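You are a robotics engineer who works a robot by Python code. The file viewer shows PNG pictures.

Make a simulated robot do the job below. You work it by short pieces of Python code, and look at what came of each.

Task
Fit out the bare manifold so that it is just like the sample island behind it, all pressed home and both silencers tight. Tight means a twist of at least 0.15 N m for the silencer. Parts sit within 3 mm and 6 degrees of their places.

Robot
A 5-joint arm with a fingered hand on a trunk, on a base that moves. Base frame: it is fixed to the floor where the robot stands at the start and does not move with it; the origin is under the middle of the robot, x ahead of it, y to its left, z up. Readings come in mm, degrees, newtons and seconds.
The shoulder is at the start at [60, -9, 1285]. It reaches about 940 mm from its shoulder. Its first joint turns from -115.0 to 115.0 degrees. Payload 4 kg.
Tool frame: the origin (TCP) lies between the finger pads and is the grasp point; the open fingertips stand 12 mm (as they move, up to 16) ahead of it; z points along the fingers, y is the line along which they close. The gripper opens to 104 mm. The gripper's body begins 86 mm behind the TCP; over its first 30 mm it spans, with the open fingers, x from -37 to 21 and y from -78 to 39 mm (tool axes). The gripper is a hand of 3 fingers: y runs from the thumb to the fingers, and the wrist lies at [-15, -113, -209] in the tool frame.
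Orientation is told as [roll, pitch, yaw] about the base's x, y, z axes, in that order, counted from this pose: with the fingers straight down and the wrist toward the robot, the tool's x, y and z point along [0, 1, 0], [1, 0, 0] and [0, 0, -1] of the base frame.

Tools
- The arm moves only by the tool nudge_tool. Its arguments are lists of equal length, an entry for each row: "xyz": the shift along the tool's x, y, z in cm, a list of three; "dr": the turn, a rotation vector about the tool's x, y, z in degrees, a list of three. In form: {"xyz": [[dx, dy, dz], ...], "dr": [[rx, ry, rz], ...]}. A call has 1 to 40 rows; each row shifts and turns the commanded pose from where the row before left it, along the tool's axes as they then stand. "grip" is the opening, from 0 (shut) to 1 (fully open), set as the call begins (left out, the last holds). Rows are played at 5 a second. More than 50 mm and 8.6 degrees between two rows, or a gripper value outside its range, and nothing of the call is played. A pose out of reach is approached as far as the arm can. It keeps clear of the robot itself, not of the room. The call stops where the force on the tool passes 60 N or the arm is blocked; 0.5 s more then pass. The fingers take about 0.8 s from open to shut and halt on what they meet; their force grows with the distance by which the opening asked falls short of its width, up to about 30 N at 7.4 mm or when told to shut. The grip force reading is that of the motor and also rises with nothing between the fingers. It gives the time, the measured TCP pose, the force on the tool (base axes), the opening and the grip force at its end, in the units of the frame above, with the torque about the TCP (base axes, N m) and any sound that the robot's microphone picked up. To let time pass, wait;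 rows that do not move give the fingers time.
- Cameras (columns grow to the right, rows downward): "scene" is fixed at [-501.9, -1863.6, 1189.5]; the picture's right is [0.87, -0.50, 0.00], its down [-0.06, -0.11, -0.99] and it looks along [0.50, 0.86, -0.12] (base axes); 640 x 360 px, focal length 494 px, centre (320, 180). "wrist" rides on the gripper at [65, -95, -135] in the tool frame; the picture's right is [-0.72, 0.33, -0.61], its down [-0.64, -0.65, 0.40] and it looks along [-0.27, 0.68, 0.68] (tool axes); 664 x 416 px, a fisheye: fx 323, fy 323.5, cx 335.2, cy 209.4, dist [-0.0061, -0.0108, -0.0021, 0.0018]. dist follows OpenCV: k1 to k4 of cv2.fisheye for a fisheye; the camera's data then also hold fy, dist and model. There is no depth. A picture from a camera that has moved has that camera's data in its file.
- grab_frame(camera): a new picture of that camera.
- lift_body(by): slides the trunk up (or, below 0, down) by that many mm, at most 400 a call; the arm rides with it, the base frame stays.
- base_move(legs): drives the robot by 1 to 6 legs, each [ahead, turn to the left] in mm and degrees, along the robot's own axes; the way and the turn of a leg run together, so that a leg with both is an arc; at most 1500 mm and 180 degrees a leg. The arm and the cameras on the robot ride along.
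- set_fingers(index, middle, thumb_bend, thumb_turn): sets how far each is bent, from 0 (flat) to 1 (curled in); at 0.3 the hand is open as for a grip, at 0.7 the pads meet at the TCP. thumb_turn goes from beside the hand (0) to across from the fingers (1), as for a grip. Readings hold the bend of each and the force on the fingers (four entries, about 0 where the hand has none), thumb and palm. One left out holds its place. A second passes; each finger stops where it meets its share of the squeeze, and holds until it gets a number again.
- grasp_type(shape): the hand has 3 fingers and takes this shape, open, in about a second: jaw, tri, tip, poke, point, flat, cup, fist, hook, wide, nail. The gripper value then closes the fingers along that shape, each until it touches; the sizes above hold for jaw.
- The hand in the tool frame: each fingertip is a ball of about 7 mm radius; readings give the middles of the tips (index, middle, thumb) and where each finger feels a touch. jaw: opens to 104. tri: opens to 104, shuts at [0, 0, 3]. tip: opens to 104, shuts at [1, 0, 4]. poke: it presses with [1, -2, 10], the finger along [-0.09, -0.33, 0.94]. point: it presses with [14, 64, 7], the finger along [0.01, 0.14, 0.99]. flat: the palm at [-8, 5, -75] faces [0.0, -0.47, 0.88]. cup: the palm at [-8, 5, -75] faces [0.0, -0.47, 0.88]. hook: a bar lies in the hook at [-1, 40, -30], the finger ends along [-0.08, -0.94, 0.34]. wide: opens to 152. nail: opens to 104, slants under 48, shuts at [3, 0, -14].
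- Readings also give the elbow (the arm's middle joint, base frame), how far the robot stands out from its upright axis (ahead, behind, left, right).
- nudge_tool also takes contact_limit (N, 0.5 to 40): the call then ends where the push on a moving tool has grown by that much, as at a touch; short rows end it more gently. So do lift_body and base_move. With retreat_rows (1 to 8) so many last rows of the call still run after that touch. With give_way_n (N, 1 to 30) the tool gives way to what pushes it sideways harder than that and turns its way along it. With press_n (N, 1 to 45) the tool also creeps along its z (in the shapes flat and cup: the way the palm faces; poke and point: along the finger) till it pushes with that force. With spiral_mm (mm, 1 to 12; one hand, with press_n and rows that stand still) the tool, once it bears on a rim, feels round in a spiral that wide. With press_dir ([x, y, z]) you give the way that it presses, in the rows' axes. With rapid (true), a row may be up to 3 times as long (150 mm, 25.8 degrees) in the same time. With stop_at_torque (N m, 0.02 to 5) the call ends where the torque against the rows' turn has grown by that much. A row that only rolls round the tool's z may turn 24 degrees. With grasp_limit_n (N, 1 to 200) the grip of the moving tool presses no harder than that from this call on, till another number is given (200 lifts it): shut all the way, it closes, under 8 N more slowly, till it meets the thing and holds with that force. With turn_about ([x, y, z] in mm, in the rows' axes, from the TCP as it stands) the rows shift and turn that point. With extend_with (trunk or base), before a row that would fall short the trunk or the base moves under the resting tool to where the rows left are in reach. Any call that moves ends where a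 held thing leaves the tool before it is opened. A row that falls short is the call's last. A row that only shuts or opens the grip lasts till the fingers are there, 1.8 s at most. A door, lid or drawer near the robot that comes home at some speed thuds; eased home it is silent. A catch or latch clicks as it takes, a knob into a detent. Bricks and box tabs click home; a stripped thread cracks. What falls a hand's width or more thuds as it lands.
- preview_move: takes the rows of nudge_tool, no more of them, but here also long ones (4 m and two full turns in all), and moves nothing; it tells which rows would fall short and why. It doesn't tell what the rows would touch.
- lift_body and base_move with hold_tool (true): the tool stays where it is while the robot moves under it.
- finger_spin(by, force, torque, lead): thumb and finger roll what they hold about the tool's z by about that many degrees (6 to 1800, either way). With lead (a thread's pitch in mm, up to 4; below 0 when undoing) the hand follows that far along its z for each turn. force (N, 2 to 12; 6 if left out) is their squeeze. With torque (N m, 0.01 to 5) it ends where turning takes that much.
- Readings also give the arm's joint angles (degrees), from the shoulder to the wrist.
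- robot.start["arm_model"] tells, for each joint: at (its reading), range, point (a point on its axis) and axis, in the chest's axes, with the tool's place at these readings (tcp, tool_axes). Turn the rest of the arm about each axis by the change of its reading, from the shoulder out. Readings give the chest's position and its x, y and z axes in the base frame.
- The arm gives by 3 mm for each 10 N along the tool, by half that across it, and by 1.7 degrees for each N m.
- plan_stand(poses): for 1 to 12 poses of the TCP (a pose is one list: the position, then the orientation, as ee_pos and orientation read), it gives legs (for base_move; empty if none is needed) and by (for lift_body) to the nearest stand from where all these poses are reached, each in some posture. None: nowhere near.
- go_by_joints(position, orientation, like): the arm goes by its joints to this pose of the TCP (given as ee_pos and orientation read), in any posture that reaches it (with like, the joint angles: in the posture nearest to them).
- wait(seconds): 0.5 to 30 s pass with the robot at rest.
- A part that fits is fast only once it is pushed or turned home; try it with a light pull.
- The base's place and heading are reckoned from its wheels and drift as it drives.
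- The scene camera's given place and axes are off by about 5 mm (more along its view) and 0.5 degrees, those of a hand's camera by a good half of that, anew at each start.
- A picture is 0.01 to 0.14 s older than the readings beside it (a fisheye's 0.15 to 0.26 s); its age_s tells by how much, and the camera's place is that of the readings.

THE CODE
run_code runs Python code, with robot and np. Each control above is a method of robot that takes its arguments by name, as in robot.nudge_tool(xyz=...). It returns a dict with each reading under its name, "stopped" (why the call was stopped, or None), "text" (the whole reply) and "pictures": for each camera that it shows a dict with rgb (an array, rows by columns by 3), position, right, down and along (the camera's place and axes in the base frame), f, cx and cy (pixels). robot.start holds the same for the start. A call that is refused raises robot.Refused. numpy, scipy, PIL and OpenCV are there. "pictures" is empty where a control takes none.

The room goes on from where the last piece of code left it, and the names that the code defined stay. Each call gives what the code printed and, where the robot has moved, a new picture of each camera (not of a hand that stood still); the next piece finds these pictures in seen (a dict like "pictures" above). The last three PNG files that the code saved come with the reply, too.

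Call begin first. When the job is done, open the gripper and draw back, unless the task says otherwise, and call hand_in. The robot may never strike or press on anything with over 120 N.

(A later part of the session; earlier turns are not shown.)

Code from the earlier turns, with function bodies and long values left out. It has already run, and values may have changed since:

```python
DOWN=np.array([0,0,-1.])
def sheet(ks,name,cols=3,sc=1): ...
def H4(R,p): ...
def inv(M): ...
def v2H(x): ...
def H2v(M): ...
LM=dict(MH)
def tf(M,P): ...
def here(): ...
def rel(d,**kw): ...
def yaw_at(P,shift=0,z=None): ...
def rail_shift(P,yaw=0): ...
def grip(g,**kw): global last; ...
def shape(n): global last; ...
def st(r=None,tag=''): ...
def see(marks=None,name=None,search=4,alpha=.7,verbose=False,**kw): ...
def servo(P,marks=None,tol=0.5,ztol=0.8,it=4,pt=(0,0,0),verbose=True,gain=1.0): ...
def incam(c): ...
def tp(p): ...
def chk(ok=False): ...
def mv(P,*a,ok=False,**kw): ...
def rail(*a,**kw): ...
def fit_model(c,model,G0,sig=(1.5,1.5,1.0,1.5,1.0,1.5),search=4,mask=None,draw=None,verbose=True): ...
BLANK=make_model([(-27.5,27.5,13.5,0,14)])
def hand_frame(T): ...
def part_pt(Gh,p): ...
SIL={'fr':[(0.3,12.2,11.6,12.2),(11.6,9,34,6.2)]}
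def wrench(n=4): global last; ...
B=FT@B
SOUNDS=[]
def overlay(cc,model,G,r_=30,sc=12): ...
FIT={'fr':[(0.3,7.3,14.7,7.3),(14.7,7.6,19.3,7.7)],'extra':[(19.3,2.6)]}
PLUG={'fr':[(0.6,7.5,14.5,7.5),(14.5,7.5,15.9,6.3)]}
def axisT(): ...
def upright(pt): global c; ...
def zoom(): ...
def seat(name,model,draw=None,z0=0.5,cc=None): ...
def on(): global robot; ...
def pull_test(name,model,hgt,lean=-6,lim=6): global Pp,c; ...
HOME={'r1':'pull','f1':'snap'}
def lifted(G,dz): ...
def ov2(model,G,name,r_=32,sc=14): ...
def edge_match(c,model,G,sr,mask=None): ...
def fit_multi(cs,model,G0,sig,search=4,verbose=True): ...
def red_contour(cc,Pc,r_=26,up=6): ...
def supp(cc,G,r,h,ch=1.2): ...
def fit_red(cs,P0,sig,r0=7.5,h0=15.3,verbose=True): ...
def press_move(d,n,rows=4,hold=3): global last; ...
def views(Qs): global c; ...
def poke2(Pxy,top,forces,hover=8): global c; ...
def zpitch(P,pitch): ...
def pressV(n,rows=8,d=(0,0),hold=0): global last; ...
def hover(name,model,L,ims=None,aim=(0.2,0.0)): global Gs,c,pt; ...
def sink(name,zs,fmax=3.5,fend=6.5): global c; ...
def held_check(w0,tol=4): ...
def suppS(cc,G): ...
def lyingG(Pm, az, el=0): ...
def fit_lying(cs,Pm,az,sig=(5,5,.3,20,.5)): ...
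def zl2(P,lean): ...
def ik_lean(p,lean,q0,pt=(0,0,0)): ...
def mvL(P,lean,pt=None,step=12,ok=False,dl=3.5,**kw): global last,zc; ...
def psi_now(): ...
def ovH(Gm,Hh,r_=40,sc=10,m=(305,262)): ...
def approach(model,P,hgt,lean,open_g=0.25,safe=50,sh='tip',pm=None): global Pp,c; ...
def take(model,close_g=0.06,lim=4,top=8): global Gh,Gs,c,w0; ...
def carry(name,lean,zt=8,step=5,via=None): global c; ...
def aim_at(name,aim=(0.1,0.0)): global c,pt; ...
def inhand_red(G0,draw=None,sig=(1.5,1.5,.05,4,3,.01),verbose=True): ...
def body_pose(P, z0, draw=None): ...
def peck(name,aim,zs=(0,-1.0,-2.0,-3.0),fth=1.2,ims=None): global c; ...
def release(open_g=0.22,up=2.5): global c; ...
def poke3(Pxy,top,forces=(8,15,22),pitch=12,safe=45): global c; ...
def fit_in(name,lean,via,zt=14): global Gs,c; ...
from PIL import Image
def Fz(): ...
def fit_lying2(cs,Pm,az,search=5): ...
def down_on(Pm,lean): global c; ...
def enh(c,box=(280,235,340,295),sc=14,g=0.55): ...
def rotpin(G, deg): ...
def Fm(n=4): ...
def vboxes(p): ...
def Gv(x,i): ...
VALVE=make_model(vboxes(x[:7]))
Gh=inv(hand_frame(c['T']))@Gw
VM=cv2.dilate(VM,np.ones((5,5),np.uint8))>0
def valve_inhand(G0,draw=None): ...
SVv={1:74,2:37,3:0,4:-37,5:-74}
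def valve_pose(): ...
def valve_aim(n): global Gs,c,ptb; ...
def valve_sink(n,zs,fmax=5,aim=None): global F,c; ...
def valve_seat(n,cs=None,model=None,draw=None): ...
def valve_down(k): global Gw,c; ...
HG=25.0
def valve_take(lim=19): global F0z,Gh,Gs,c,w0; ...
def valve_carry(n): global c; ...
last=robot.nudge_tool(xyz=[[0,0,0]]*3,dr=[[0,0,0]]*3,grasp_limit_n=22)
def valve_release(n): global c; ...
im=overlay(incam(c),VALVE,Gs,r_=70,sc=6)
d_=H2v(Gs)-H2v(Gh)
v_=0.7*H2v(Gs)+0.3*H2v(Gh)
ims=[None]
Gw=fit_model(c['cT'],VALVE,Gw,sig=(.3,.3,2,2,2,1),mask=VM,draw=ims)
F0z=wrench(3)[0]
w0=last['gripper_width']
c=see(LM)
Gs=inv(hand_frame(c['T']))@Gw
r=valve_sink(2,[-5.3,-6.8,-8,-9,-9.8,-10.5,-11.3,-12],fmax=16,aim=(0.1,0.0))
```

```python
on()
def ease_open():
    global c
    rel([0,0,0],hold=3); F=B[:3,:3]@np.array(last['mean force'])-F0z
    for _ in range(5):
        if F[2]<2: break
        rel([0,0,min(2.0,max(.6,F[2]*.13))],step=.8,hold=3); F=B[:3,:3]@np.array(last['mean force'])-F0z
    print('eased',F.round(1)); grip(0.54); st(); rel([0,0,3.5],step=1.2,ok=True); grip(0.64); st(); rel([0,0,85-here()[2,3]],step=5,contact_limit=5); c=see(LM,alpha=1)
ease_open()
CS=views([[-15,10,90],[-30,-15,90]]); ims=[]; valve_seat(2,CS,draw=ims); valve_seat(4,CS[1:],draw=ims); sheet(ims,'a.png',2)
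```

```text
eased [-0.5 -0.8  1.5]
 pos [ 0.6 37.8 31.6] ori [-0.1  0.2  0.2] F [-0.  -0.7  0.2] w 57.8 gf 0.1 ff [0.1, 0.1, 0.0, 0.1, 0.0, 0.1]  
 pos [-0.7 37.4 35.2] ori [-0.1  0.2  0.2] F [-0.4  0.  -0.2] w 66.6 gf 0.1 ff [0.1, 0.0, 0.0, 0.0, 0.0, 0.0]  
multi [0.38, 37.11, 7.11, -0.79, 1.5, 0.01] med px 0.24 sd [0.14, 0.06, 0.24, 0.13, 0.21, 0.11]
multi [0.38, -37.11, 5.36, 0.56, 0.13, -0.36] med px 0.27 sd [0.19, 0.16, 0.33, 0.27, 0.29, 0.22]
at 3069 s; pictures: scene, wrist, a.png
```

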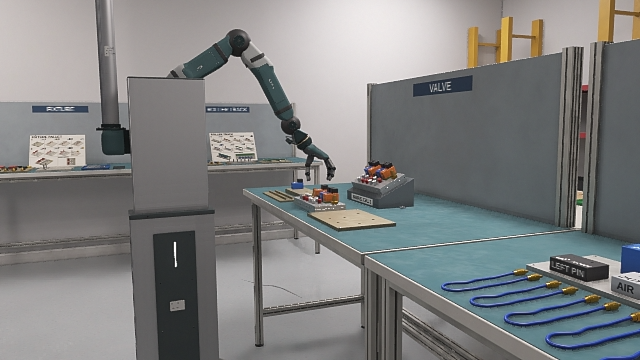

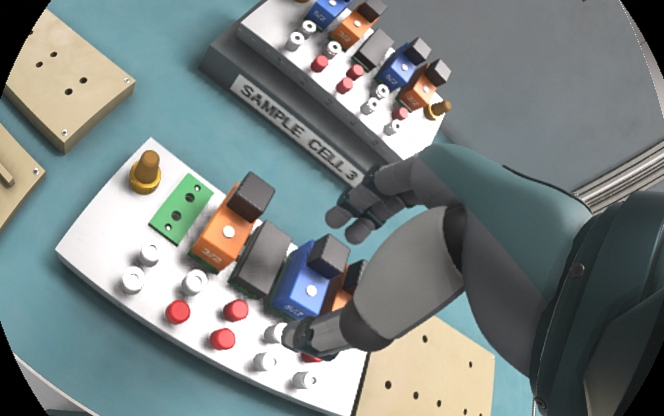

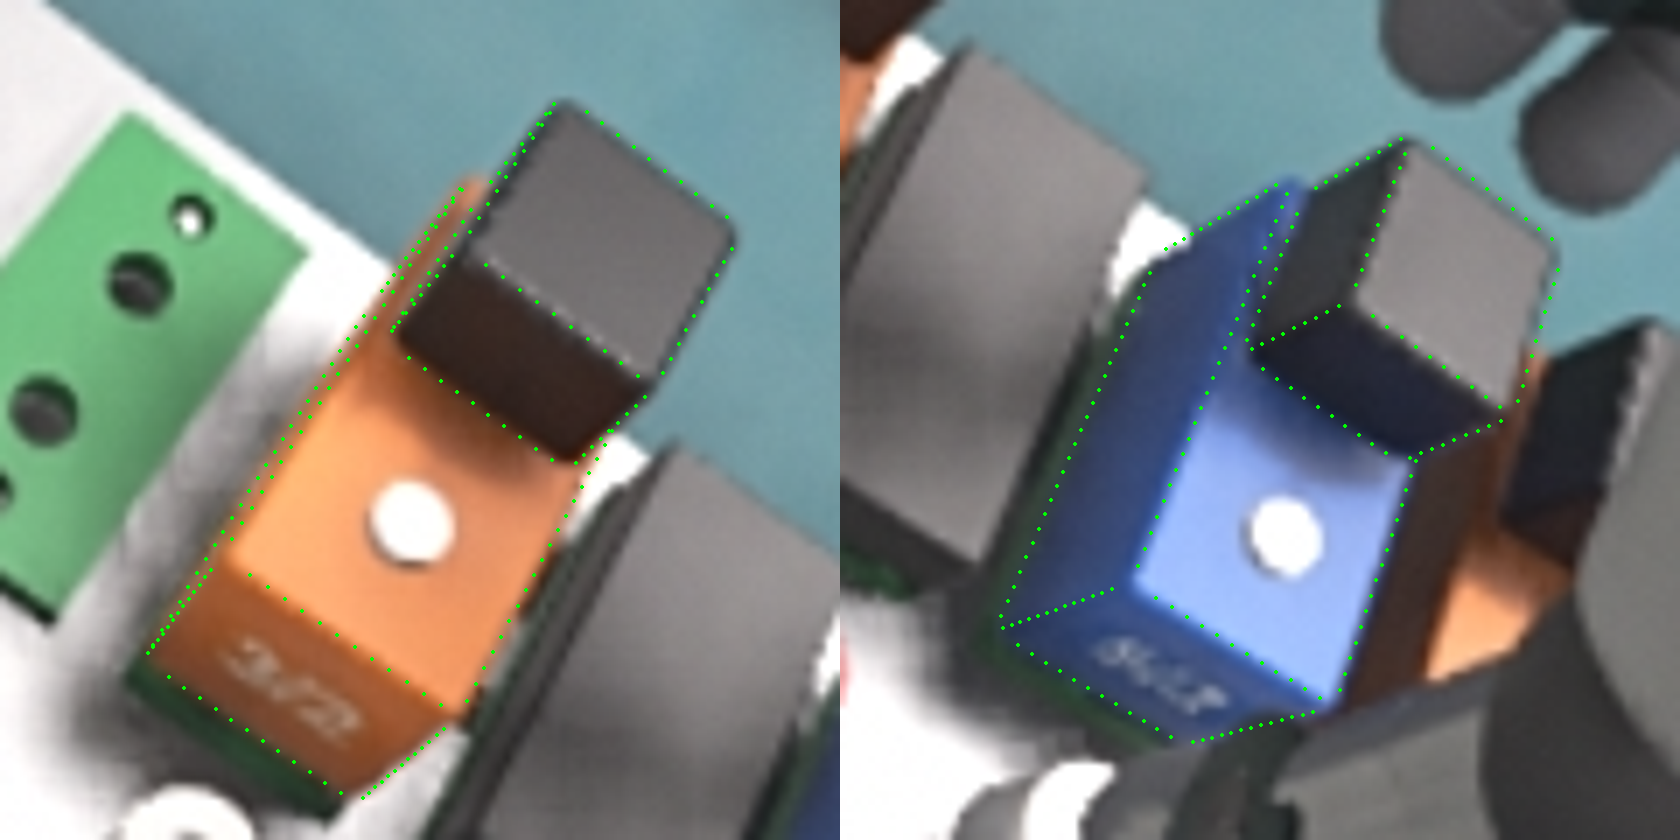

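```python
on(); n0=len(SOUNDS)
mv([-5,30,105],z=DOWN,step=15); shape('poke')
poke3([8.5,37],57.1,forces=(6,12,17,22),pitch=26,safe=90); print(SOUNDS[n0:])
CS=views([[-15,10,100]]); mv([-15,10,100],z=DOWN,step=15); CS=views([[-15,10,92],[-30,-15,92]]); ims=[]; valve_seat(2,CS,draw=ims); sheet(ims,'a.png',1)
```

```text
pos [ 4.9 35.9 64.7] ori [  0.1 -25.8  -0.4] F [0.4 0.5 0.5] w 0.1 gf 0.1 ff [0.8, 0.0, 0.0, 0.0, 0.0, 0.0] STOP stopped in row 8: the force on the tool changed by as much as was asked; the commanded pos {'touch': [[2.4, -0.7, 8.9], None, None]}
  touch [-0.1  0.  63.1] [-1.   0.5 62.3]
   HEARD (3083.9, 'nudge_tool', 'snap')
   6 [ 0.6 -0.   5.6] None [-6.7  1.7 62.3] [-1.3  0.3 62.3]
[(3083.9, 'nudge_tool', 'snap')]
multi [-0.2, 37.3, 6.37, -0.95, -1.13, 0.15] med px 0.26 sd [0.14, 0.07, 0.24, 0.13, 0.21, 0.1]
at 3092 s; pictures: scene, wrist, a.png
```

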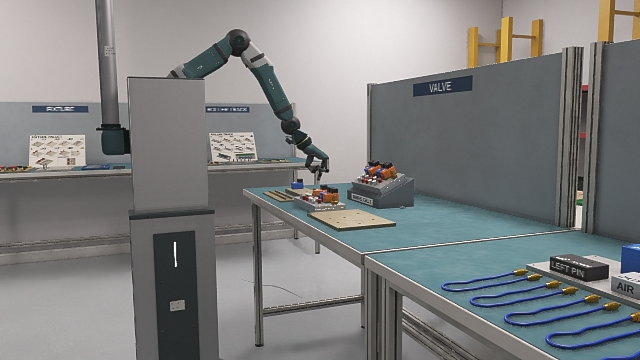

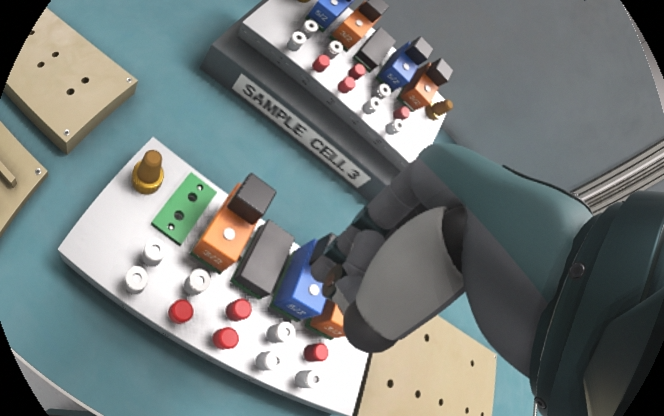

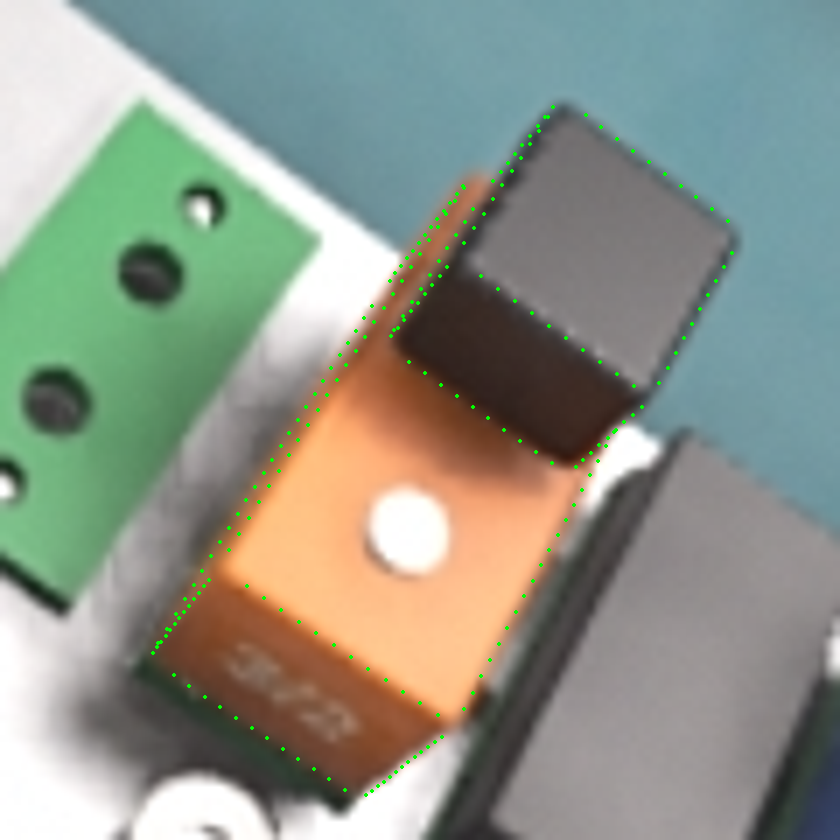

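```python
on()
def valve_push(n,zb,fend=16,lim=25,hg=26.6):
    global c,F0z,w0
    if last['shape']!='tri':
        rel([0,0,max(0,100-here()[2,3])],step=10); shape('tri')
    grip(0.64); sh=rail_shift([0,SVv[n],40],0)
    if abs(sh)>6: mv([0,SVv[n]-sh,90],z=DOWN,step=15); rail([0,SVv[n],40],0); c=see(LM,search=9,alpha=1)
    mv([0,SVv[n]+.3,80],z=DOWN,step=15); c=servo([0.2,SVv[n]+.3,74],LM,tol=.8,ztol=2.5,verbose=False)
    rel([0,0,zb+hg+2.5-c['T'][2,3]],step=3.5,contact_limit=3); c=servo([0.2,SVv[n]+.3,zb+hg],LM,tol=.6,ztol=.6,gain=.8,verbose=False); print(c['T'][:3,3].round(2),psi_now())
    F0z=wrench(2)[0]; grip(0.34,grasp_limit_n=lim); st(); chk()
    for _ in range(8):
        rel([0,0,-1.1],step=.55,hold=3); F=B[:3,:3]@np.array(last['mean force'])-F0z; c=see(LM); print('  ',F.round(1),c['T'][2,3].round(2),last['touch'][2],last['grip_force'])
        if F[2]>fend or c['T'][2,3]<29.3: break
    ease_open()
valve_push(2,6.0)
CS=views([[-15,10,92],[-30,-15,92]]); ims=[]; valve_seat(2,CS,draw=ims); sheet(ims,'a.png',1)
```

```text
[-1.000e-02  3.765e+01  3.254e+01] [-0.1 -0.1 -0.1]
 pos [-0.4 37.7 31.8] ori [ 0.   0.3 -0.1] F [ 0.2 -0.1  0.3] w 46.6 gf 24.9 ff [11.7, 11.8, 0.1, 0.1, 23.8, 0.0]  {'touch': [[9.6, 27.3, 4.3], [-8.3, 27.5, 3.6], [0.1, -29.7, 3.0]]}
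   [-1.4 -0.6  4.3] 32.06 [-0.2, -29.9, 2.9] 24.9
   [-1.5  0.1  4.6] 32.09 [0.3, -29.8, 3.2] 25.1
   [-2.2 -0.8  6.4] 31.97 [0.0, -30.2, 3.2] 24.9
   [-1.8  0.3  6.3] 31.83 [0.1, -29.8, 3.4] 25.2
   [-2.1  0.1  8.4] 31.65 [0.1, -30.0, 2.1] 25.3
   [-1.2  0.7 10.4] 31.16 [0.0, -29.8, 3.0] 25.1
   [-2.6  0.3 13.1] 30.79 [-0.3, -30.0, 2.2] 24.8
   [-2.2 -0.3 15.3] 30.71 [-0.1, -30.1, 3.2] 24.8
eased [ 0.3 -1.5  4. ]
 pos [ 0.6 38.  30.9] ori [-0.   0.3 -0.1] F [ 0.  -0.2  0.3] w 58.8 gf 0.1 ff [0.0, 0.0, 0.0, 0.0, 0.1, 0.1]  
 pos [ 0.3 37.8 32.6] ori [-0.   0.3 -0.1] F [-0.4  0.3 -0.1] w 66.5 gf 0.1 ff [0.0, 0.0, 0.0, 0.0, 0.0, 0.0]  
multi [0.13, 37.06, 5.4, 0.12, -0.0, 0.22] med px 0.24 sd [0.14, 0.07, 0.25, 0.14, 0.21, 0.11]
at 3138 s; pictures: scene, wrist, a.png
```

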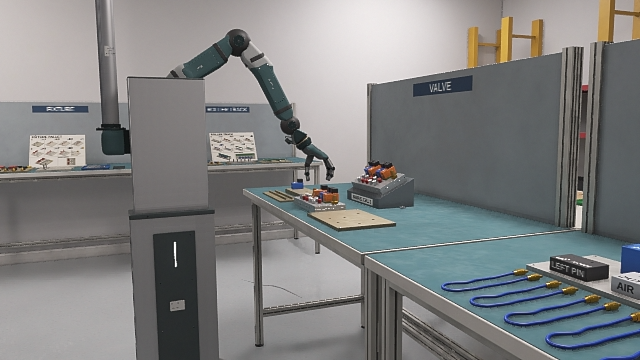

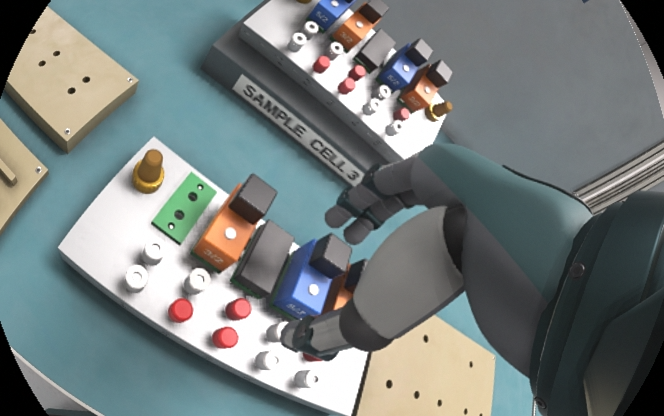

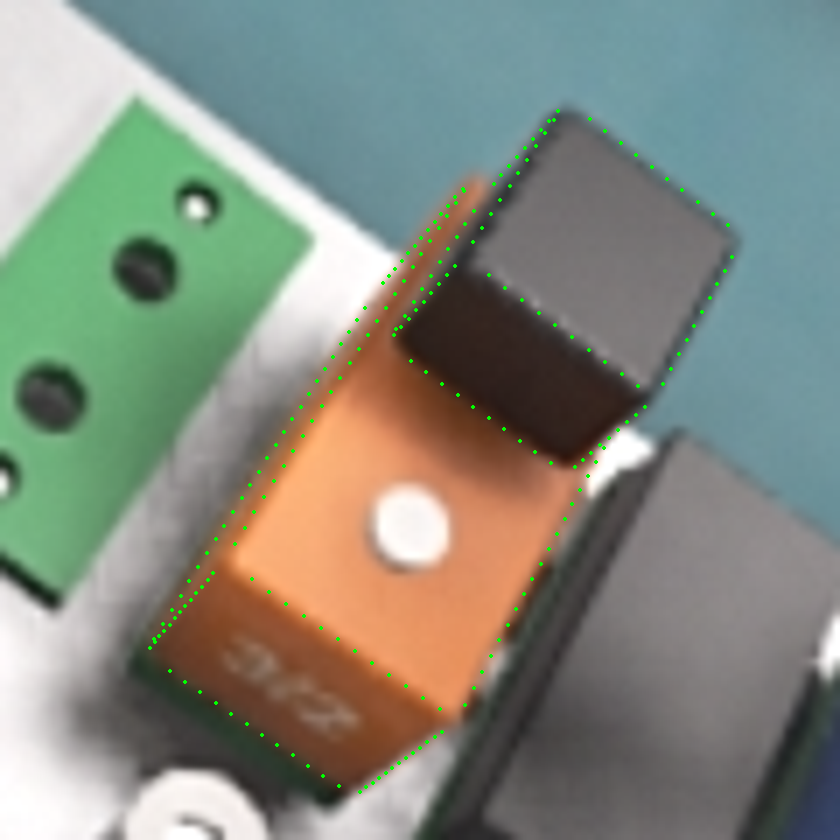

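```python
on(); HOME['v2']='snap'
im=valve_down('b2'); assert np.abs((c['T'][:3,3]-Gw[:3,3])-[.3,.6,HG]).max()<1.6
im2=valve_take(lim=20); sheet([im,im2],'a.png',2)
```

```text
loc n 0 edges ['gB', 'gL', 'vB', 'vF', 'vL'] med 0.02 pos [ 20.38 464.96  83.39] ori [-0.29 -0.03  1.9 ] corr [-0.18 -0.51 -0.07 -0.08 -0.13 -0.01  0.    0.   -0.  ] sd [0.31 0.23 0.48]
fit [30.85, 454.2, -10.67, 0.19, 0.02, 0.8] n 211 / 218 med px 0.21 sd [0.13, 0.09, 0.17, 0.13, 0.16, 0.15]
fit [31.03, 453.97, -10.97, 0.17, -0.04, 0.91] n 184 / 218 med px 0.34 sd [0.15, 0.09, 0.16, 0.13, 0.16, 0.14]
tcp-valve [-0.1   0.77 25.72] [ 1.  -0.4  0. ]
 pos [ 30.8 454.8  14.6] ori [-0.3  0.2  1.1] F [ 0.  -0.  -0.4] w 71.1 gf 0.0 ff [0.0, 0.1, 0.1, 0.0, 0.0, 0.0]  
 pos [ 30.7 454.7  14.4] ori [-0.3  0.2  1.1] F [ 0.1  0.2 -0. ] w 48.3 gf 19.9 ff [8.8, 10.1, 0.1, 0.0, 18.7, 0.0]  {'touch': [[8.9, 27.2, 3.2], [-7.9, 27.3, 3.8], [0.4, -28.6, 2.8]]}
[ -0.05  -0.49 -25.71   0.55  -0.07  -0.15]
   [ 2.4  0.1 -0.8] 48.1 19.9 [0.8, -29.1, 2.9]
   [ 0.2 -0.3 -0.9] 47.4 20.3 [-0.8, -29.7, 2.9]
   [-0.1  0.2 -0.8] 47.4 20.4 [-0.4, -28.8, 3.2]
   [ 0.2 -0.4 -0.4] 47.4 20.2 [-0.1, -28.5, 3.2]
   [ 0.4 -0.7 -1.1] 47.3 20.3 [0.3, -29.2, 2.8]
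   [ 1.5 -0.7 -1.3] 47.3 19.8 [0.7, -28.8, 2.7]
   [ 0.8 -0.  -0.5] 47.4 19.9 [1.1, -29.3, 3.3]
   [-0.3 -0.2 -0.6] 47.4 20.2 [0.3, -30.0, 3.0]
fit [-0.4, -1.48, -25.87, 0.18, -0.14, 0.45] n 156 / 218 med px 0.26 sd [0.21, 0.11, 0.22, 0.18, 0.29, 0.15]
at 3164 s; pictures: scene, wrist, a.png
```

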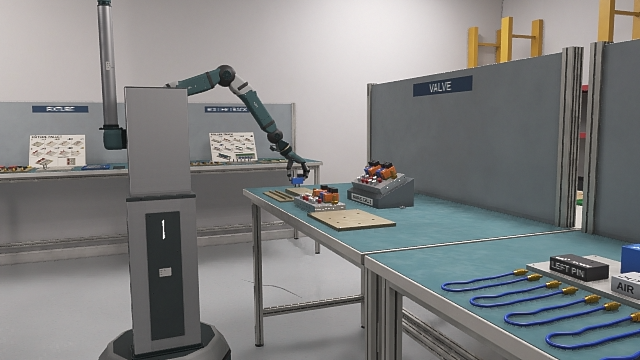

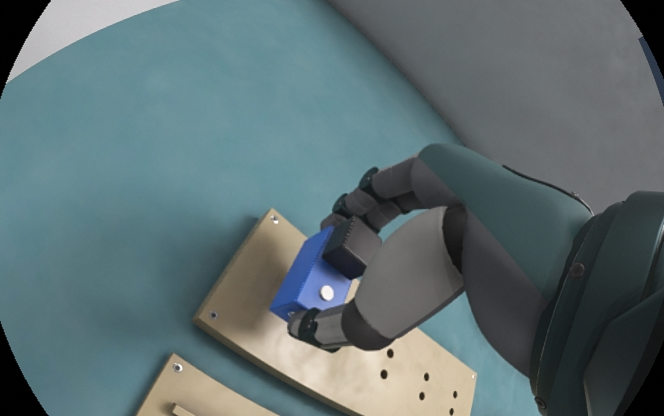

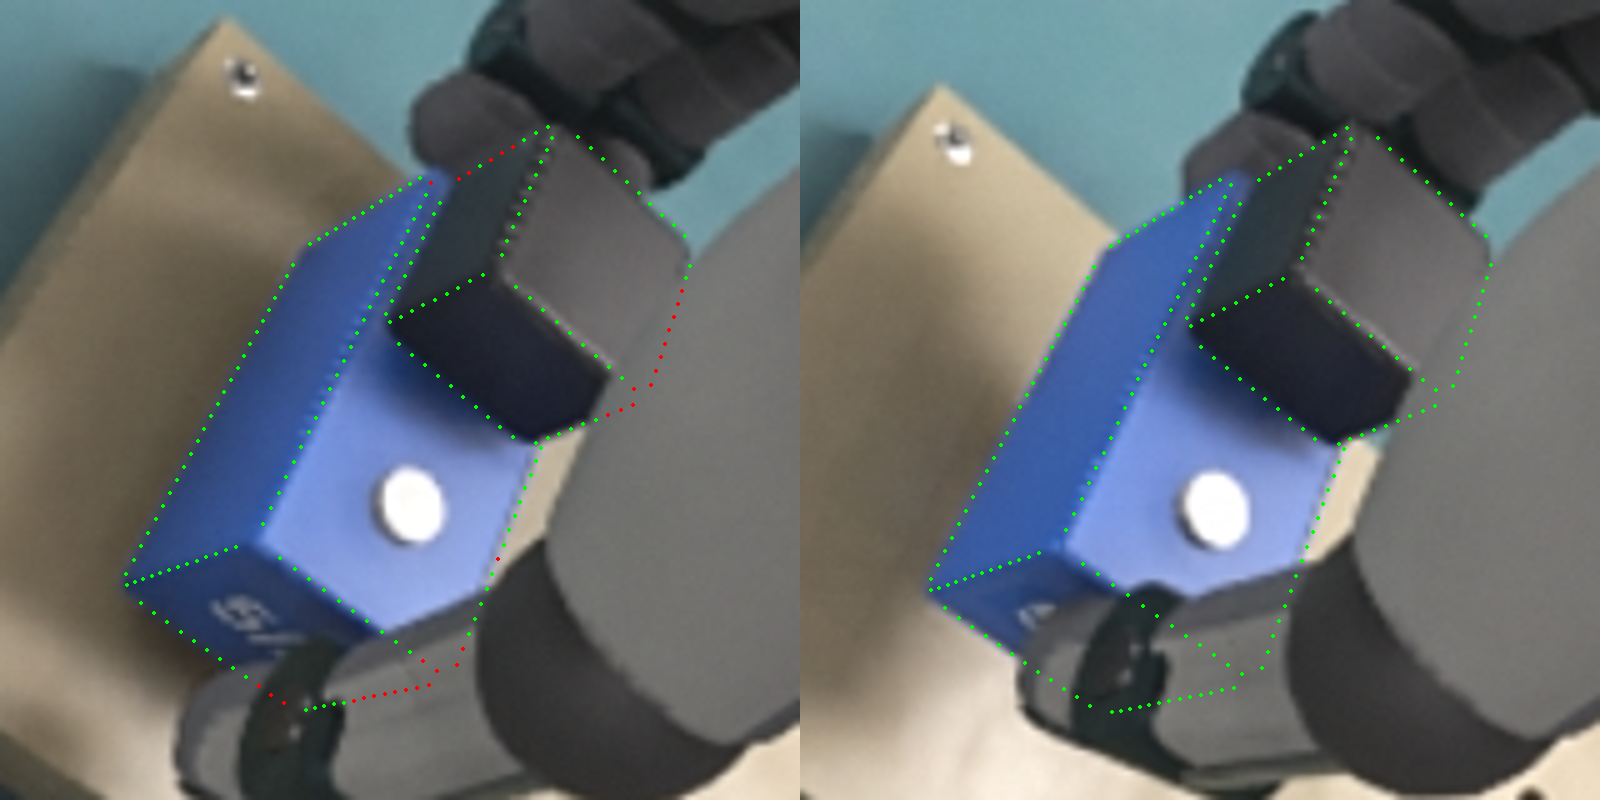

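```python
on()
p=here()[:3,3]; mv([p[0],p[1],88],z=DOWN,step=6); held_check(w0,3); rel([4-p[0],0,0],step=6); held_check(w0,3)
print(rail([0,100,40],yaw_at(here()[:3,3]))); held_check(w0,3); st(); c=see(LM,search=9,alpha=1,verbose=True); c=see(LM,alpha=1)
Gs=valve_inhand(Gs); valve_aim(1); im=overlay(incam(c),VALVE,Gs,r_=70,sc=6)
d_=H2v(Gs)-H2v(Gh); assert np.abs(d_[:3]).max()<2 and np.abs(d_[3:]).max()<3.5,d_
v_=0.75*H2v(Gs)+0.25*H2v(Gh); v_[5]=H2v(Gs)[5]; Gs=v2H(v_); ptb=part_pt(Gs,[0,0,-17])
F0z=wrench(3)[0]; F=np.zeros(3)
print(valve_sink(1,[8,6.3,5,3.5,2,0.5,-1,-2.5,-4.5,-6],fmax=4,aim=(0.1,0.25)))
sheet([im,overlay(incam(c),VALVE,Gs,r_=70,sc=6)],'a.png',2)
```

```text
-354.8980465615466
 pos [24.6 95.8 88.6] ori [-0.2  0.3  1.1] F [ 0.  -0.3 -2. ] w 47.0 gf 20.0 ff [9.1, 10.4, 0.0, 0.0, 19.3, 0.0]  {'touch': [[8.1, 26.5, 3.4], [-8.2, 26.6, 4.5], [-0.1, -28.8, 3.6]]}
loc n 0 edges ['mB', 'mL', 'gB', 'gR', 'vB', 'vF', 'vR', 'tB'] med 0.03 pos [ 24.43 101.74  89.29] ori [-0.39  0.39  0.98] corr [-1.13  4.84  0.53 -0.09  0.09 -0.08 -0.01 -0.01  0.  ] sd [0.3  0.13 0.36]
fit [-0.19, -0.95, -26.16, 0.95, -0.32, -0.25] n 155 / 218 med px 0.28 sd [0.23, 0.12, 0.23, 0.17, 0.3, 0.15]
fit [-0.15, -1.08, -26.27, 1.23, -0.02, 0.13] n 152 / 218 med px 0.3 sd [0.24, 0.12, 0.23, 0.18, 0.31, 0.15]
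pegs [ 1.05  0.11 10.15] valve [ 1.13 73.85 27.15  0.89  0.27  0.61] 0
[ 0.93 -0.84  7.81] [-0.2 -0.4  0. ] 47.1 20.1
[-0.03 -0.54  5.65] [ 0.2 -0.3  0.1] 47.1 19.6
[-0.87 -0.23  5.09] [-0.3 -0.3 -0.1] 47.1 20.1
[-0.13  0.4   4.02] [-0.3 -0.3 -0.3] 47.1 20.5
[0.52 0.76 1.35] [-0.  -0.3 -0.2] 46.7 20.0
[0.68 0.76 0.83] [-0.2 -0.1  0.1] 46.7 19.9
[ 0.06  1.09 -0.16] [-0.2 -0.  -0. ] 46.7 20.3
[ 0.39  0.55 -2.16] [-0.1 -0.1  2. ] 46.7 19.8
[ 0.49  0.33 -3.24] [-0.5 -0.7  3.3] 46.7 19.9
[ 0.51  0.26 -5.55] [-1.  -0.5  5.7] 46.7 20.3
force
at 3205 s; pictures: scene, wrist, a.png
```

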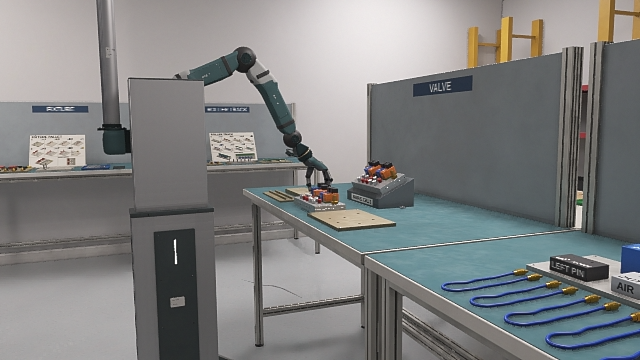

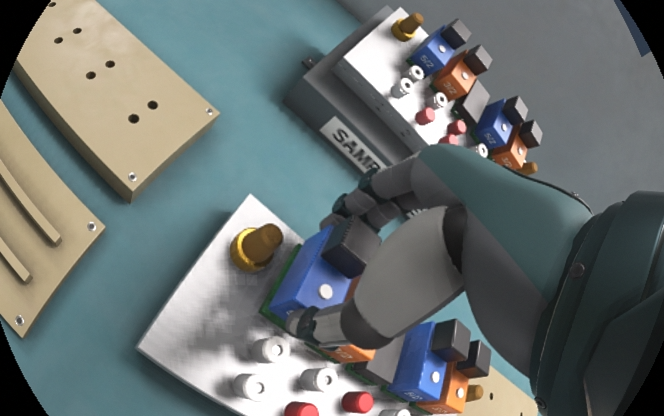

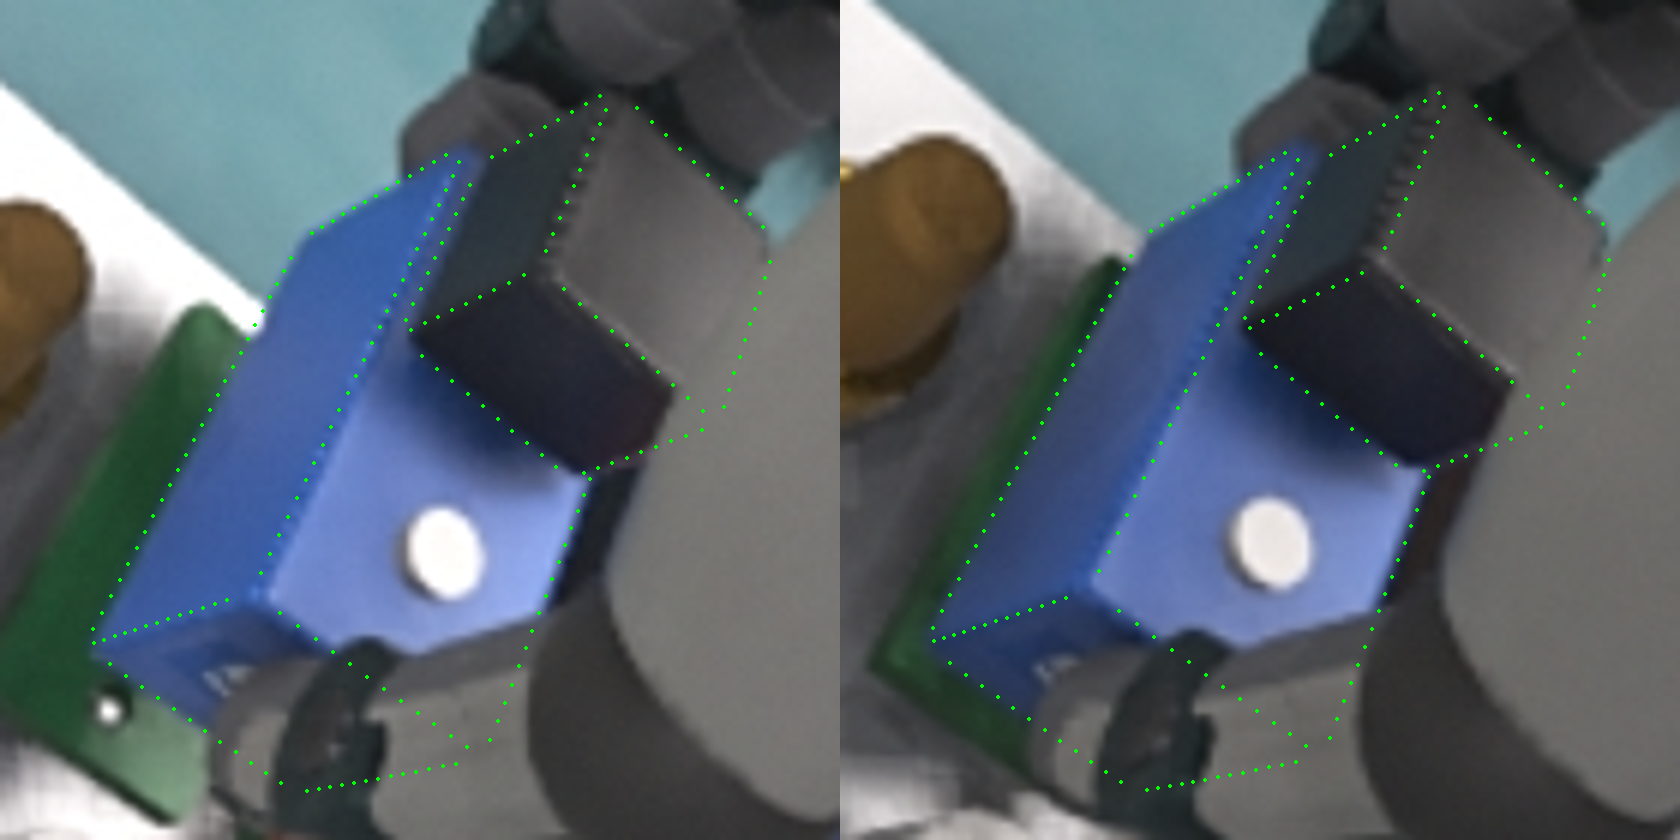

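```python
on()
last=robot.nudge_tool(xyz=[[0,0,0]]*3,dr=[[0,0,0]]*3,grasp_limit_n=24); c=see(LM)
r=valve_sink(1,[-7,-8.2,-9.2,-10,-10.8,-11.5,-12],fmax=16,aim=(0.2,0.3)); print(r); st()
overlay(incam(c),VALVE,Gs,r_=70,sc=6).save('a.png')
```

```text
[ 0.29  0.9  -5.99] [-0.3 -0.   7.4] 45.8 23.6
[ 0.72  0.14 -7.42] [-1.5  0.1 11.3] 46.0 24.4
[ 0.59  0.1  -8.22] [-0.4  0.3 13. ] 46.0 24.3
[  0.47   0.28 -10.41] [0.4 0.2 9.9] 46.0 24.1
   HEARD (3215.4, 'nudge_tool', 'snap')
[  0.36   0.23 -11.41] [ 0.6  0.2 10.1] 46.0 24.4
sound
 pos [ 0.7 75.1 31.7] ori [-0.2  0.   0.4] F [0.7 0.  8.9] w 46.0 gf 24.4 ff [12.1, 12.0, 0.0, 0.0, 23.3, 0.0]  {'touch': [[8.9, 27.0, 4.0], [-8.9, 27.3, 3.7], [-0.5, -28.8, 2.6]]}
at 3216 s; pictures: scene, wrist, a.png
```

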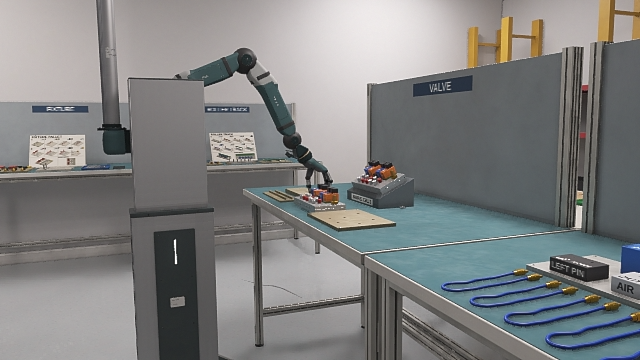

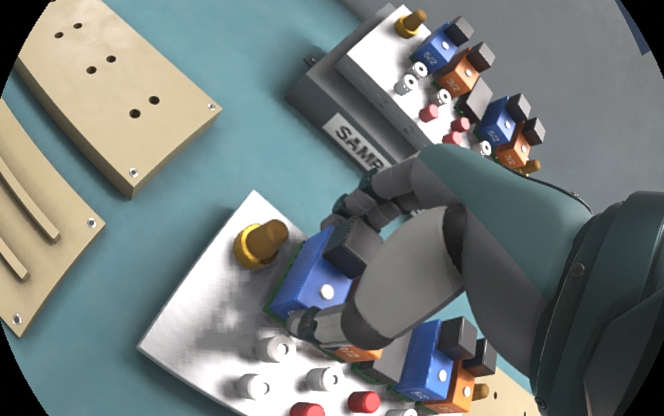

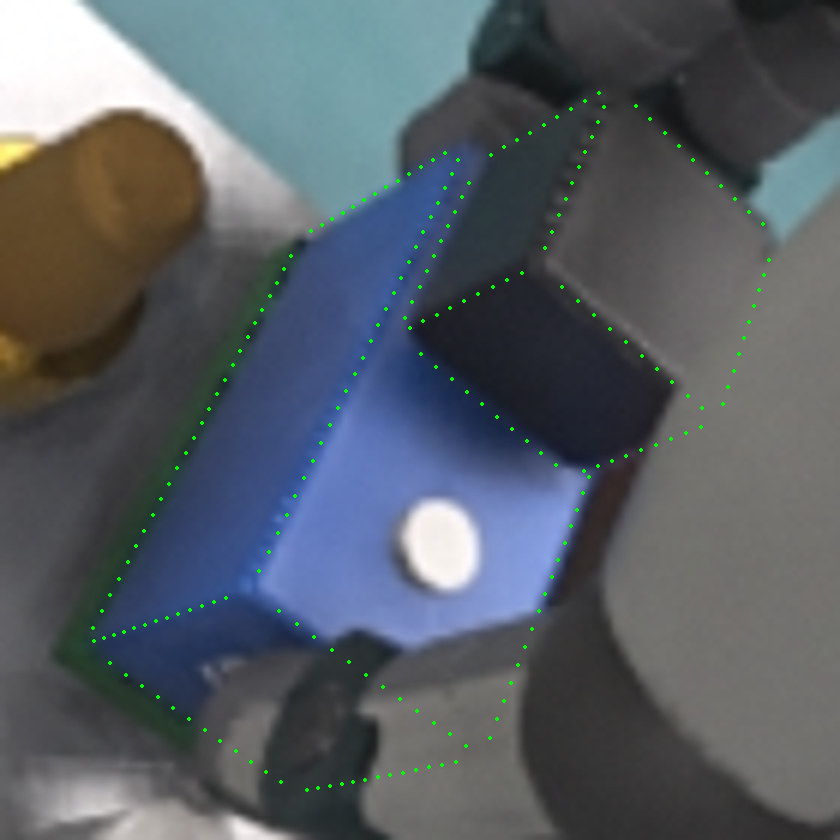

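```python
on()
for _ in range(4):
    rel([0,0,-1.0],step=.6,hold=4); F=B[:3,:3]@np.array(last['mean force'])-F0z; print('last push',F.round(1),here()[2,3].round(1),last['touch'][2])
    if F[2]>15 or here()[2,3]<29.3: break
ease_open(); HOME['v1']='snap'
rel([0,0,10],step=10); grip(1.0)
CS=views([[-40,30,95],[-60,-30,90],[-60,-90,90],[-40,-140,95]]); ims=[]
for n,js in ((1,(0,1,2)),(2,(0,1,2)),(4,(1,2,3)),(5,(2,3))): valve_seat(n,[CS[j] for j in js],draw=None)
valve_seat(3,CS[1:],BLANK)
sheet([Image.fromarray(x['rgb']) for x in CS],'a.png',2,sc=1.35)
```

```text
last push [ 0.6 -0.5 10.7] 31.7 [0.4, -29.3, 3.2]
last push [ 0.5 -0.4 11.9] 31.2 [-0.1, -28.8, 3.0]
last push [-0.1 -0.8 13.9] 31.3 [-0.5, -28.8, 3.2]
last push [-0.  -0.9 13.7] 31.5 [-0.1, -28.5, 2.9]
eased [ 2.1 -0.3  3.8]
 pos [ 2.  75.7 32.5] ori [-0.2  0.1  0.4] F [0.1 0.1 0.5] w 57.6 gf 0.1 ff [0.0, 0.1, 0.0, 0.0, 0.0, 0.0]  
 pos [ 2.6 76.6 33.5] ori [-0.2  0.1  0.4] F [-0.4 -0.2  0.1] w 66.6 gf 0.1 ff [0.1, 0.0, 0.1, 0.0, 0.0, 0.1]  
Traceback (most recent call last):
  File "code144", line 7, in views
    mv(Q,step=20); c=see(LM,alpha=1); CS.append(c['cT'])
    ~~^^^^^^^^^^^
  File "code36", line 7, in mv
    r=_mv(P,*a,**kw); chk(ok); return r
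  File "code18", line 44, in mv
    (xyz,dr),z=plan(P,z,step,n,frm,via)
               ~~~~^^^^^^^^^^^^^^^^^^^^
  File "code18", line 33, in plan
    if e>1: raise Exception(f'unreachable {tf(B,PP)} {q} {e}')
            ^^^^^^^^^^^^^^^^^^^^^^^^^^^^^^^^^^^^^^^^^^^^^^^^^^
Exception: unreachable [ -46.04691472 -123.22800242   92.82834941] [112.          47.19544629   0.         104.66813271   0.
  -8.87326204  -0.3233256 ] 5.324904383312225
at 3247 s; pictures: scene, wrist
```

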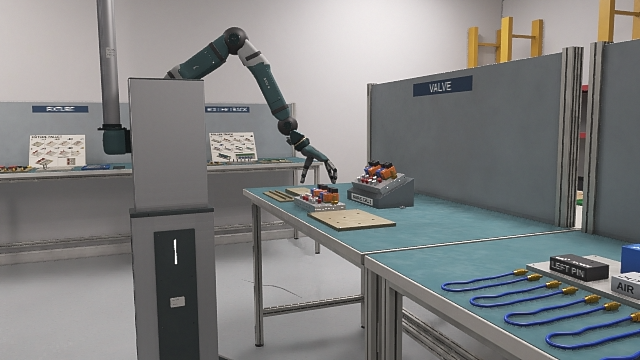

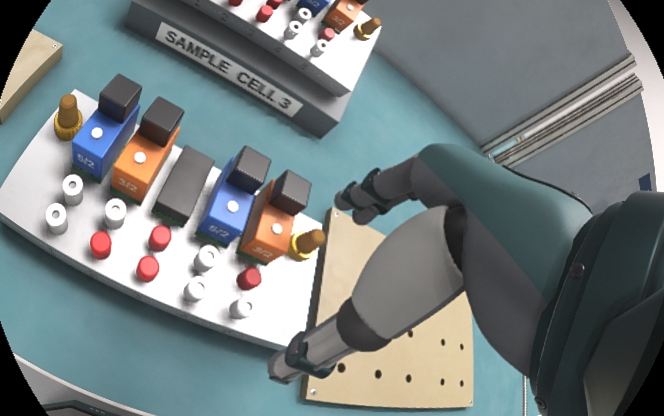

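```python
on()
mv([-90,-20,95],z=DOWN,step=20); last=robot.base_move(legs=[[-130,0]]); st(); chk(); c=see(LM,search=9,alpha=1,verbose=True); c=see(LM,alpha=1,ftsig=(3,3,1),verbose=True)
CS=views([[-110,20,70],[-115,-40,62],[-115,-100,62],[-80,-150,75],[-30,-150,95]])
RES={}
for n,js in ((1,(0,1,2)),(2,(0,1,2)),(4,(1,2,3,4)),(5,(2,3,4))): RES[n]=valve_seat(n,[CS[j] for j in js])
RES[3]=valve_seat(3,CS[:4],BLANK)
for cc in CS[1:4]: print({n:float(seat(n,PLUG if n in('f2','f3','r3','r5') else FIT,z0=0,cc={'cT':cc})) for n in ('f1','r1','f2','r2','f3','r3','f4','r4','f5','r5')})
sheet([Image.fromarray(x['rgb']) for x in CS[:4]],'a.png',2,sc=1.35)
```

```text
pos [ -86.4 -156.3   92.1] ori [-0.3  0.4 -9.9] F [-0.2 -0.  -0.6] w 97.2 gf 0.1 ff [0.0, 0.0, 0.0, 0.0, 0.1, 0.0]  
loc n 3 edges ['mB', 'mF', 'mL', 'mR', 'tL', 'tF', 'tB'] med 0.04 pos [ -84.7  -154.52   93.74] ori [-0.44  0.49 -9.93] corr [ 0.75  0.7   1.82 -0.02  0.09 -0.03 -0.    0.   -0.  ] sd [0.15 0.18 0.25]
loc n 3 edges ['mB', 'mF', 'mL', 'mR', 'tL', 'tF', 'tB'] med 0.03 pos [ -84.86 -154.23   93.71] ori [-0.42  0.48 -9.96] corr [-0.3   0.55 -0.24 -0.    0.08 -0.03 -0.35  0.15  0.01] sd [0.21 0.2  0.28]
multi [0.18, 73.93, 5.73, -0.19, -0.58, 0.15] med px 0.28 sd [0.17, 0.09, 0.12, 0.15, 0.18, 0.12]
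multi [0.36, 37.1, 5.46, 0.04, -0.76, 0.13] med px 0.34 sd [0.18, 0.08, 0.13, 0.15, 0.2, 0.11]
multi [0.37, -37.25, 5.31, -0.67, -0.2, -0.19] med px 0.34 sd [0.12, 0.07, 0.11, 0.12, 0.16, 0.09]
multi [0.16, -73.5, 5.74, 0.69, -0.4, 0.4] med px 0.28 sd [0.14, 0.09, 0.14, 0.17, 0.18, 0.12]
multi [0.32, 0.12, 5.67, 0.46, -0.5, -0.2] med px 0.4 sd [0.14, 0.07, 0.13, 0.38, 0.17, 0.13]
{'f1': -0.46, 'r1': -0.39, 'f2': -0.31, 'r2': -0.27, 'f3': -0.48, 'r3': -0.18, 'f4': -0.62, 'r4': -0.35, 'f5': -0.7, 'r5': -0.42}
{'f1': -0.4, 'r1': -0.41, 'f2': -0.13, 'r2': -0.1, 'f3': -0.27, 'r3': 0.16, 'f4': -0.48, 'r4': -0.44, 'f5': -0.48, 'r5': -0.2}
{'f1': -0.6, 'r1': -0.48, 'f2': -0.31, 'r2': -0.35, 'f3': -0.46, 'r3': -0.28, 'f4': -0.64, 'r4': -0.19, 'f5': 0.09, 'r5': -0.39}
at 3266 s; pictures: scene, wrist, a.png
```

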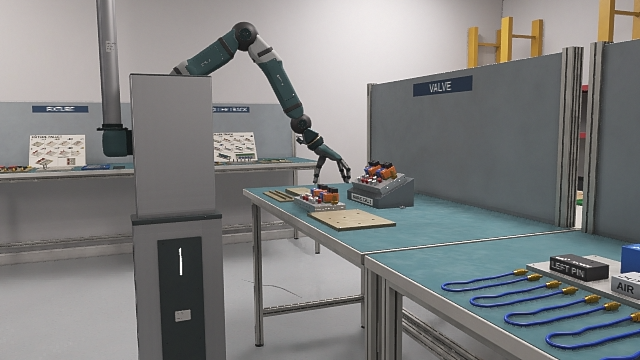

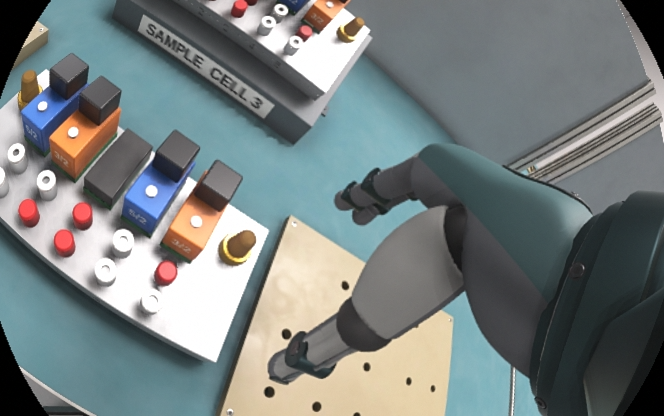

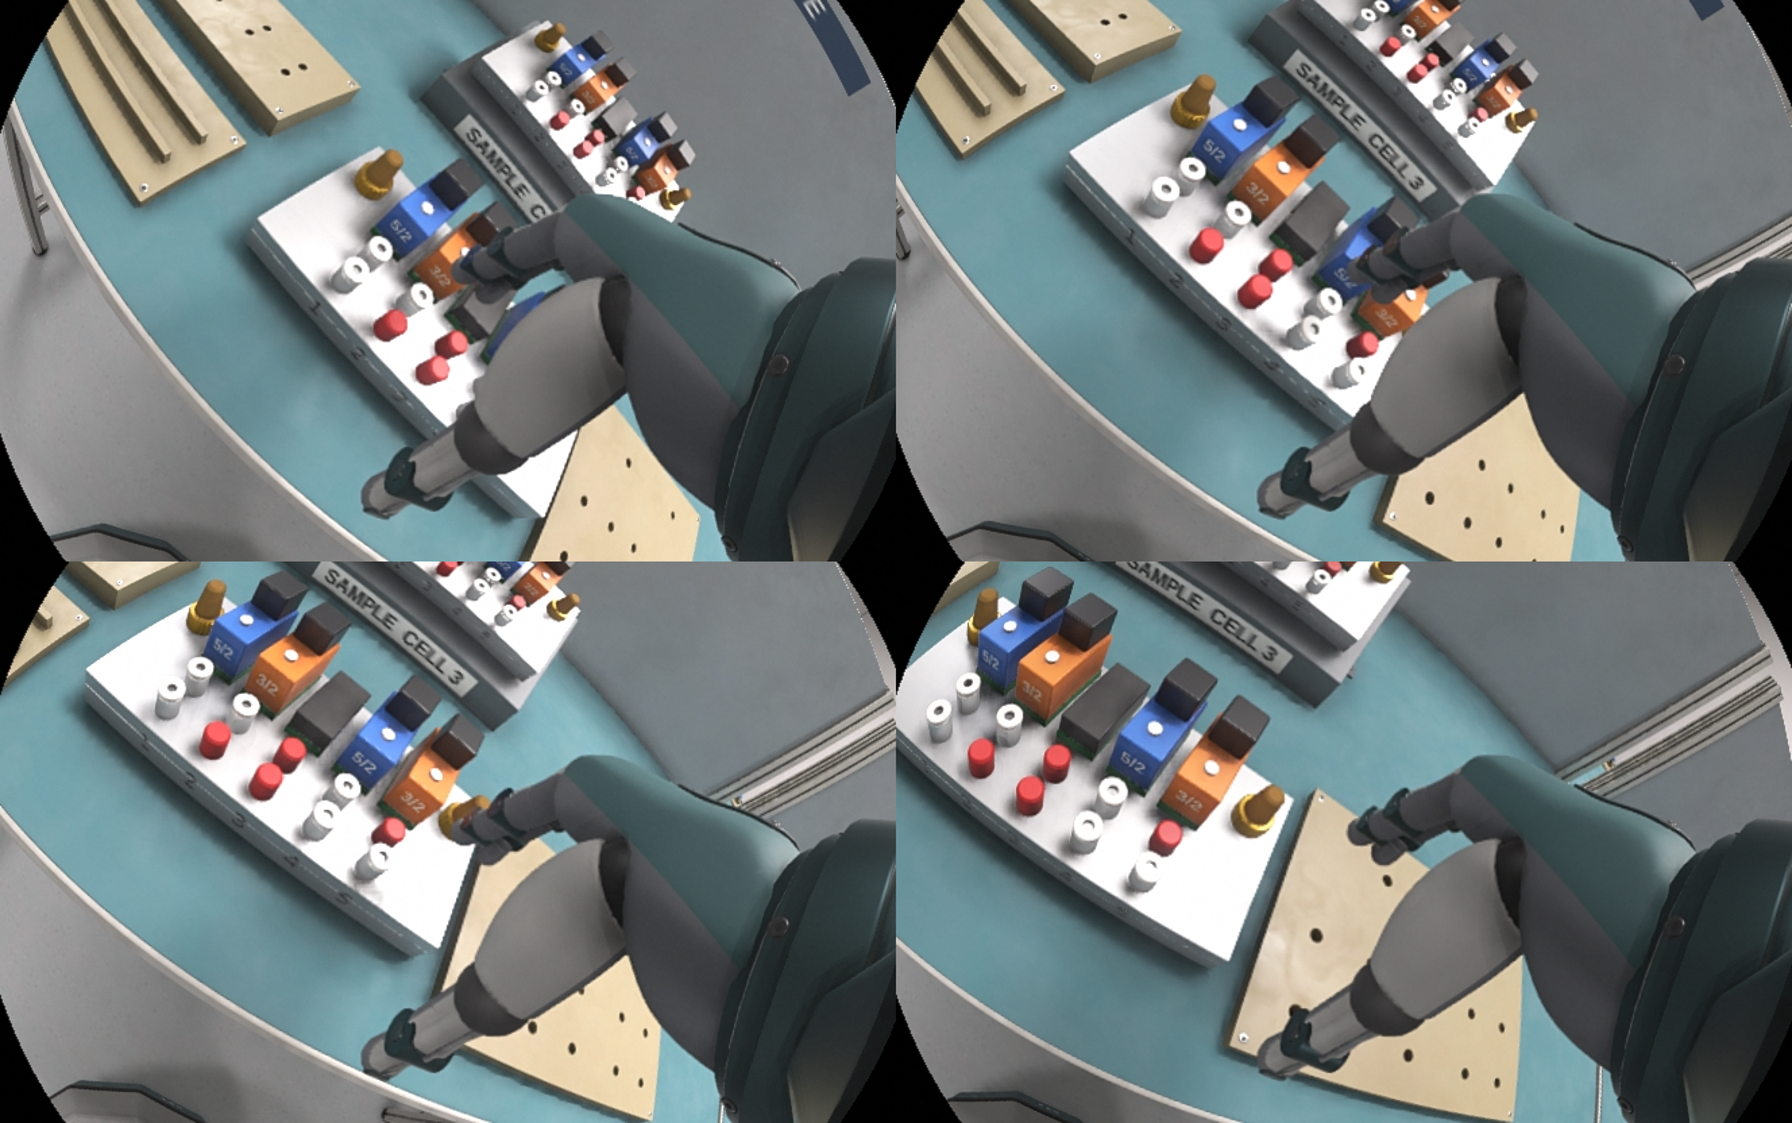

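```python
on()
print(HOME); print(SOUNDS); print(SIL)
for nm,v,js in (('left',112,(0,1,2)),('right',-112,(3,4))):
    G=fit_multi([CS[j] for j in js],SIL,H4(np.eye(3),[0,v,0]),(4,4,2,1,1,.01),search=5); G=fit_multi([CS[j] for j in js],SIL,G,(2,2,2,1,1,.01),search=2.5)
mv([-40,-60,135],step=20); c=see(LM,alpha=1)
Image.fromarray(c['cT']['rgb']).crop((40,0,520,416)).resize((1440,1248),Image.BICUBIC).save('a.png')
```

```text
{'r1': 'pull', 'f1': 'snap', 'f2': 'snap+press', 'r2': 'snap', 'f3': 'snap', 'r3': 'snap', 'f4': 'snap', 'r4': 'snap', 'f5': 'snap', 'r5': 'snap', 'v5': 'snap', 'v4': 'snap', 'v2': 'snap', 'v1': 'snap'}
[(1388.6, 'nudge_tool', 'snap'), (1560.2, 'nudge_tool', 'snap'), (1663.9, 'nudge_tool', 'snap'), (2053.3, 'nudge_tool', 'snap'), (2138.6, 'nudge_tool', 'snap'), (2261.1, 'nudge_tool', 'snap'), (2316.8, 'nudge_tool', 'snap'), (2373.2, 'wait', 'snap'), (2735.9, 'nudge_tool', 'snap'), (2845.4, 'nudge_tool', 'snap'), (2945.6, 'nudge_tool', 'snap'), (3083.9, 'nudge_tool', 'snap'), (3215.4, 'nudge_tool', 'snap')]
{'fr': [(0.3, 12.2, 11.6, 12.2), (11.6, 9, 34, 6.2)]}
multi [-0.91, 112.86, 0.9, 1.24, -2.46, -0.0] med px 0.3 sd [0.23, 0.11, 0.22, 0.27, 0.34, 0.01]
multi [-0.79, 112.95, 0.93, 1.52, -2.99, 0.0] med px 0.29 sd [0.22, 0.11, 0.23, 0.26, 0.34, 0.01]
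multi [-1.21, -112.6, 1.47, 0.06, 0.07, -0.0] med px 0.32 sd [0.24, 0.11, 0.38, 0.26, 0.39, 0.01]
multi [-1.47, -112.51, 1.82, 0.26, 0.33, 0.0] med px 0.32 sd [0.24, 0.11, 0.39, 0.27, 0.42, 0.01]
at 3270 s; pictures: scene, wrist, a.png
```

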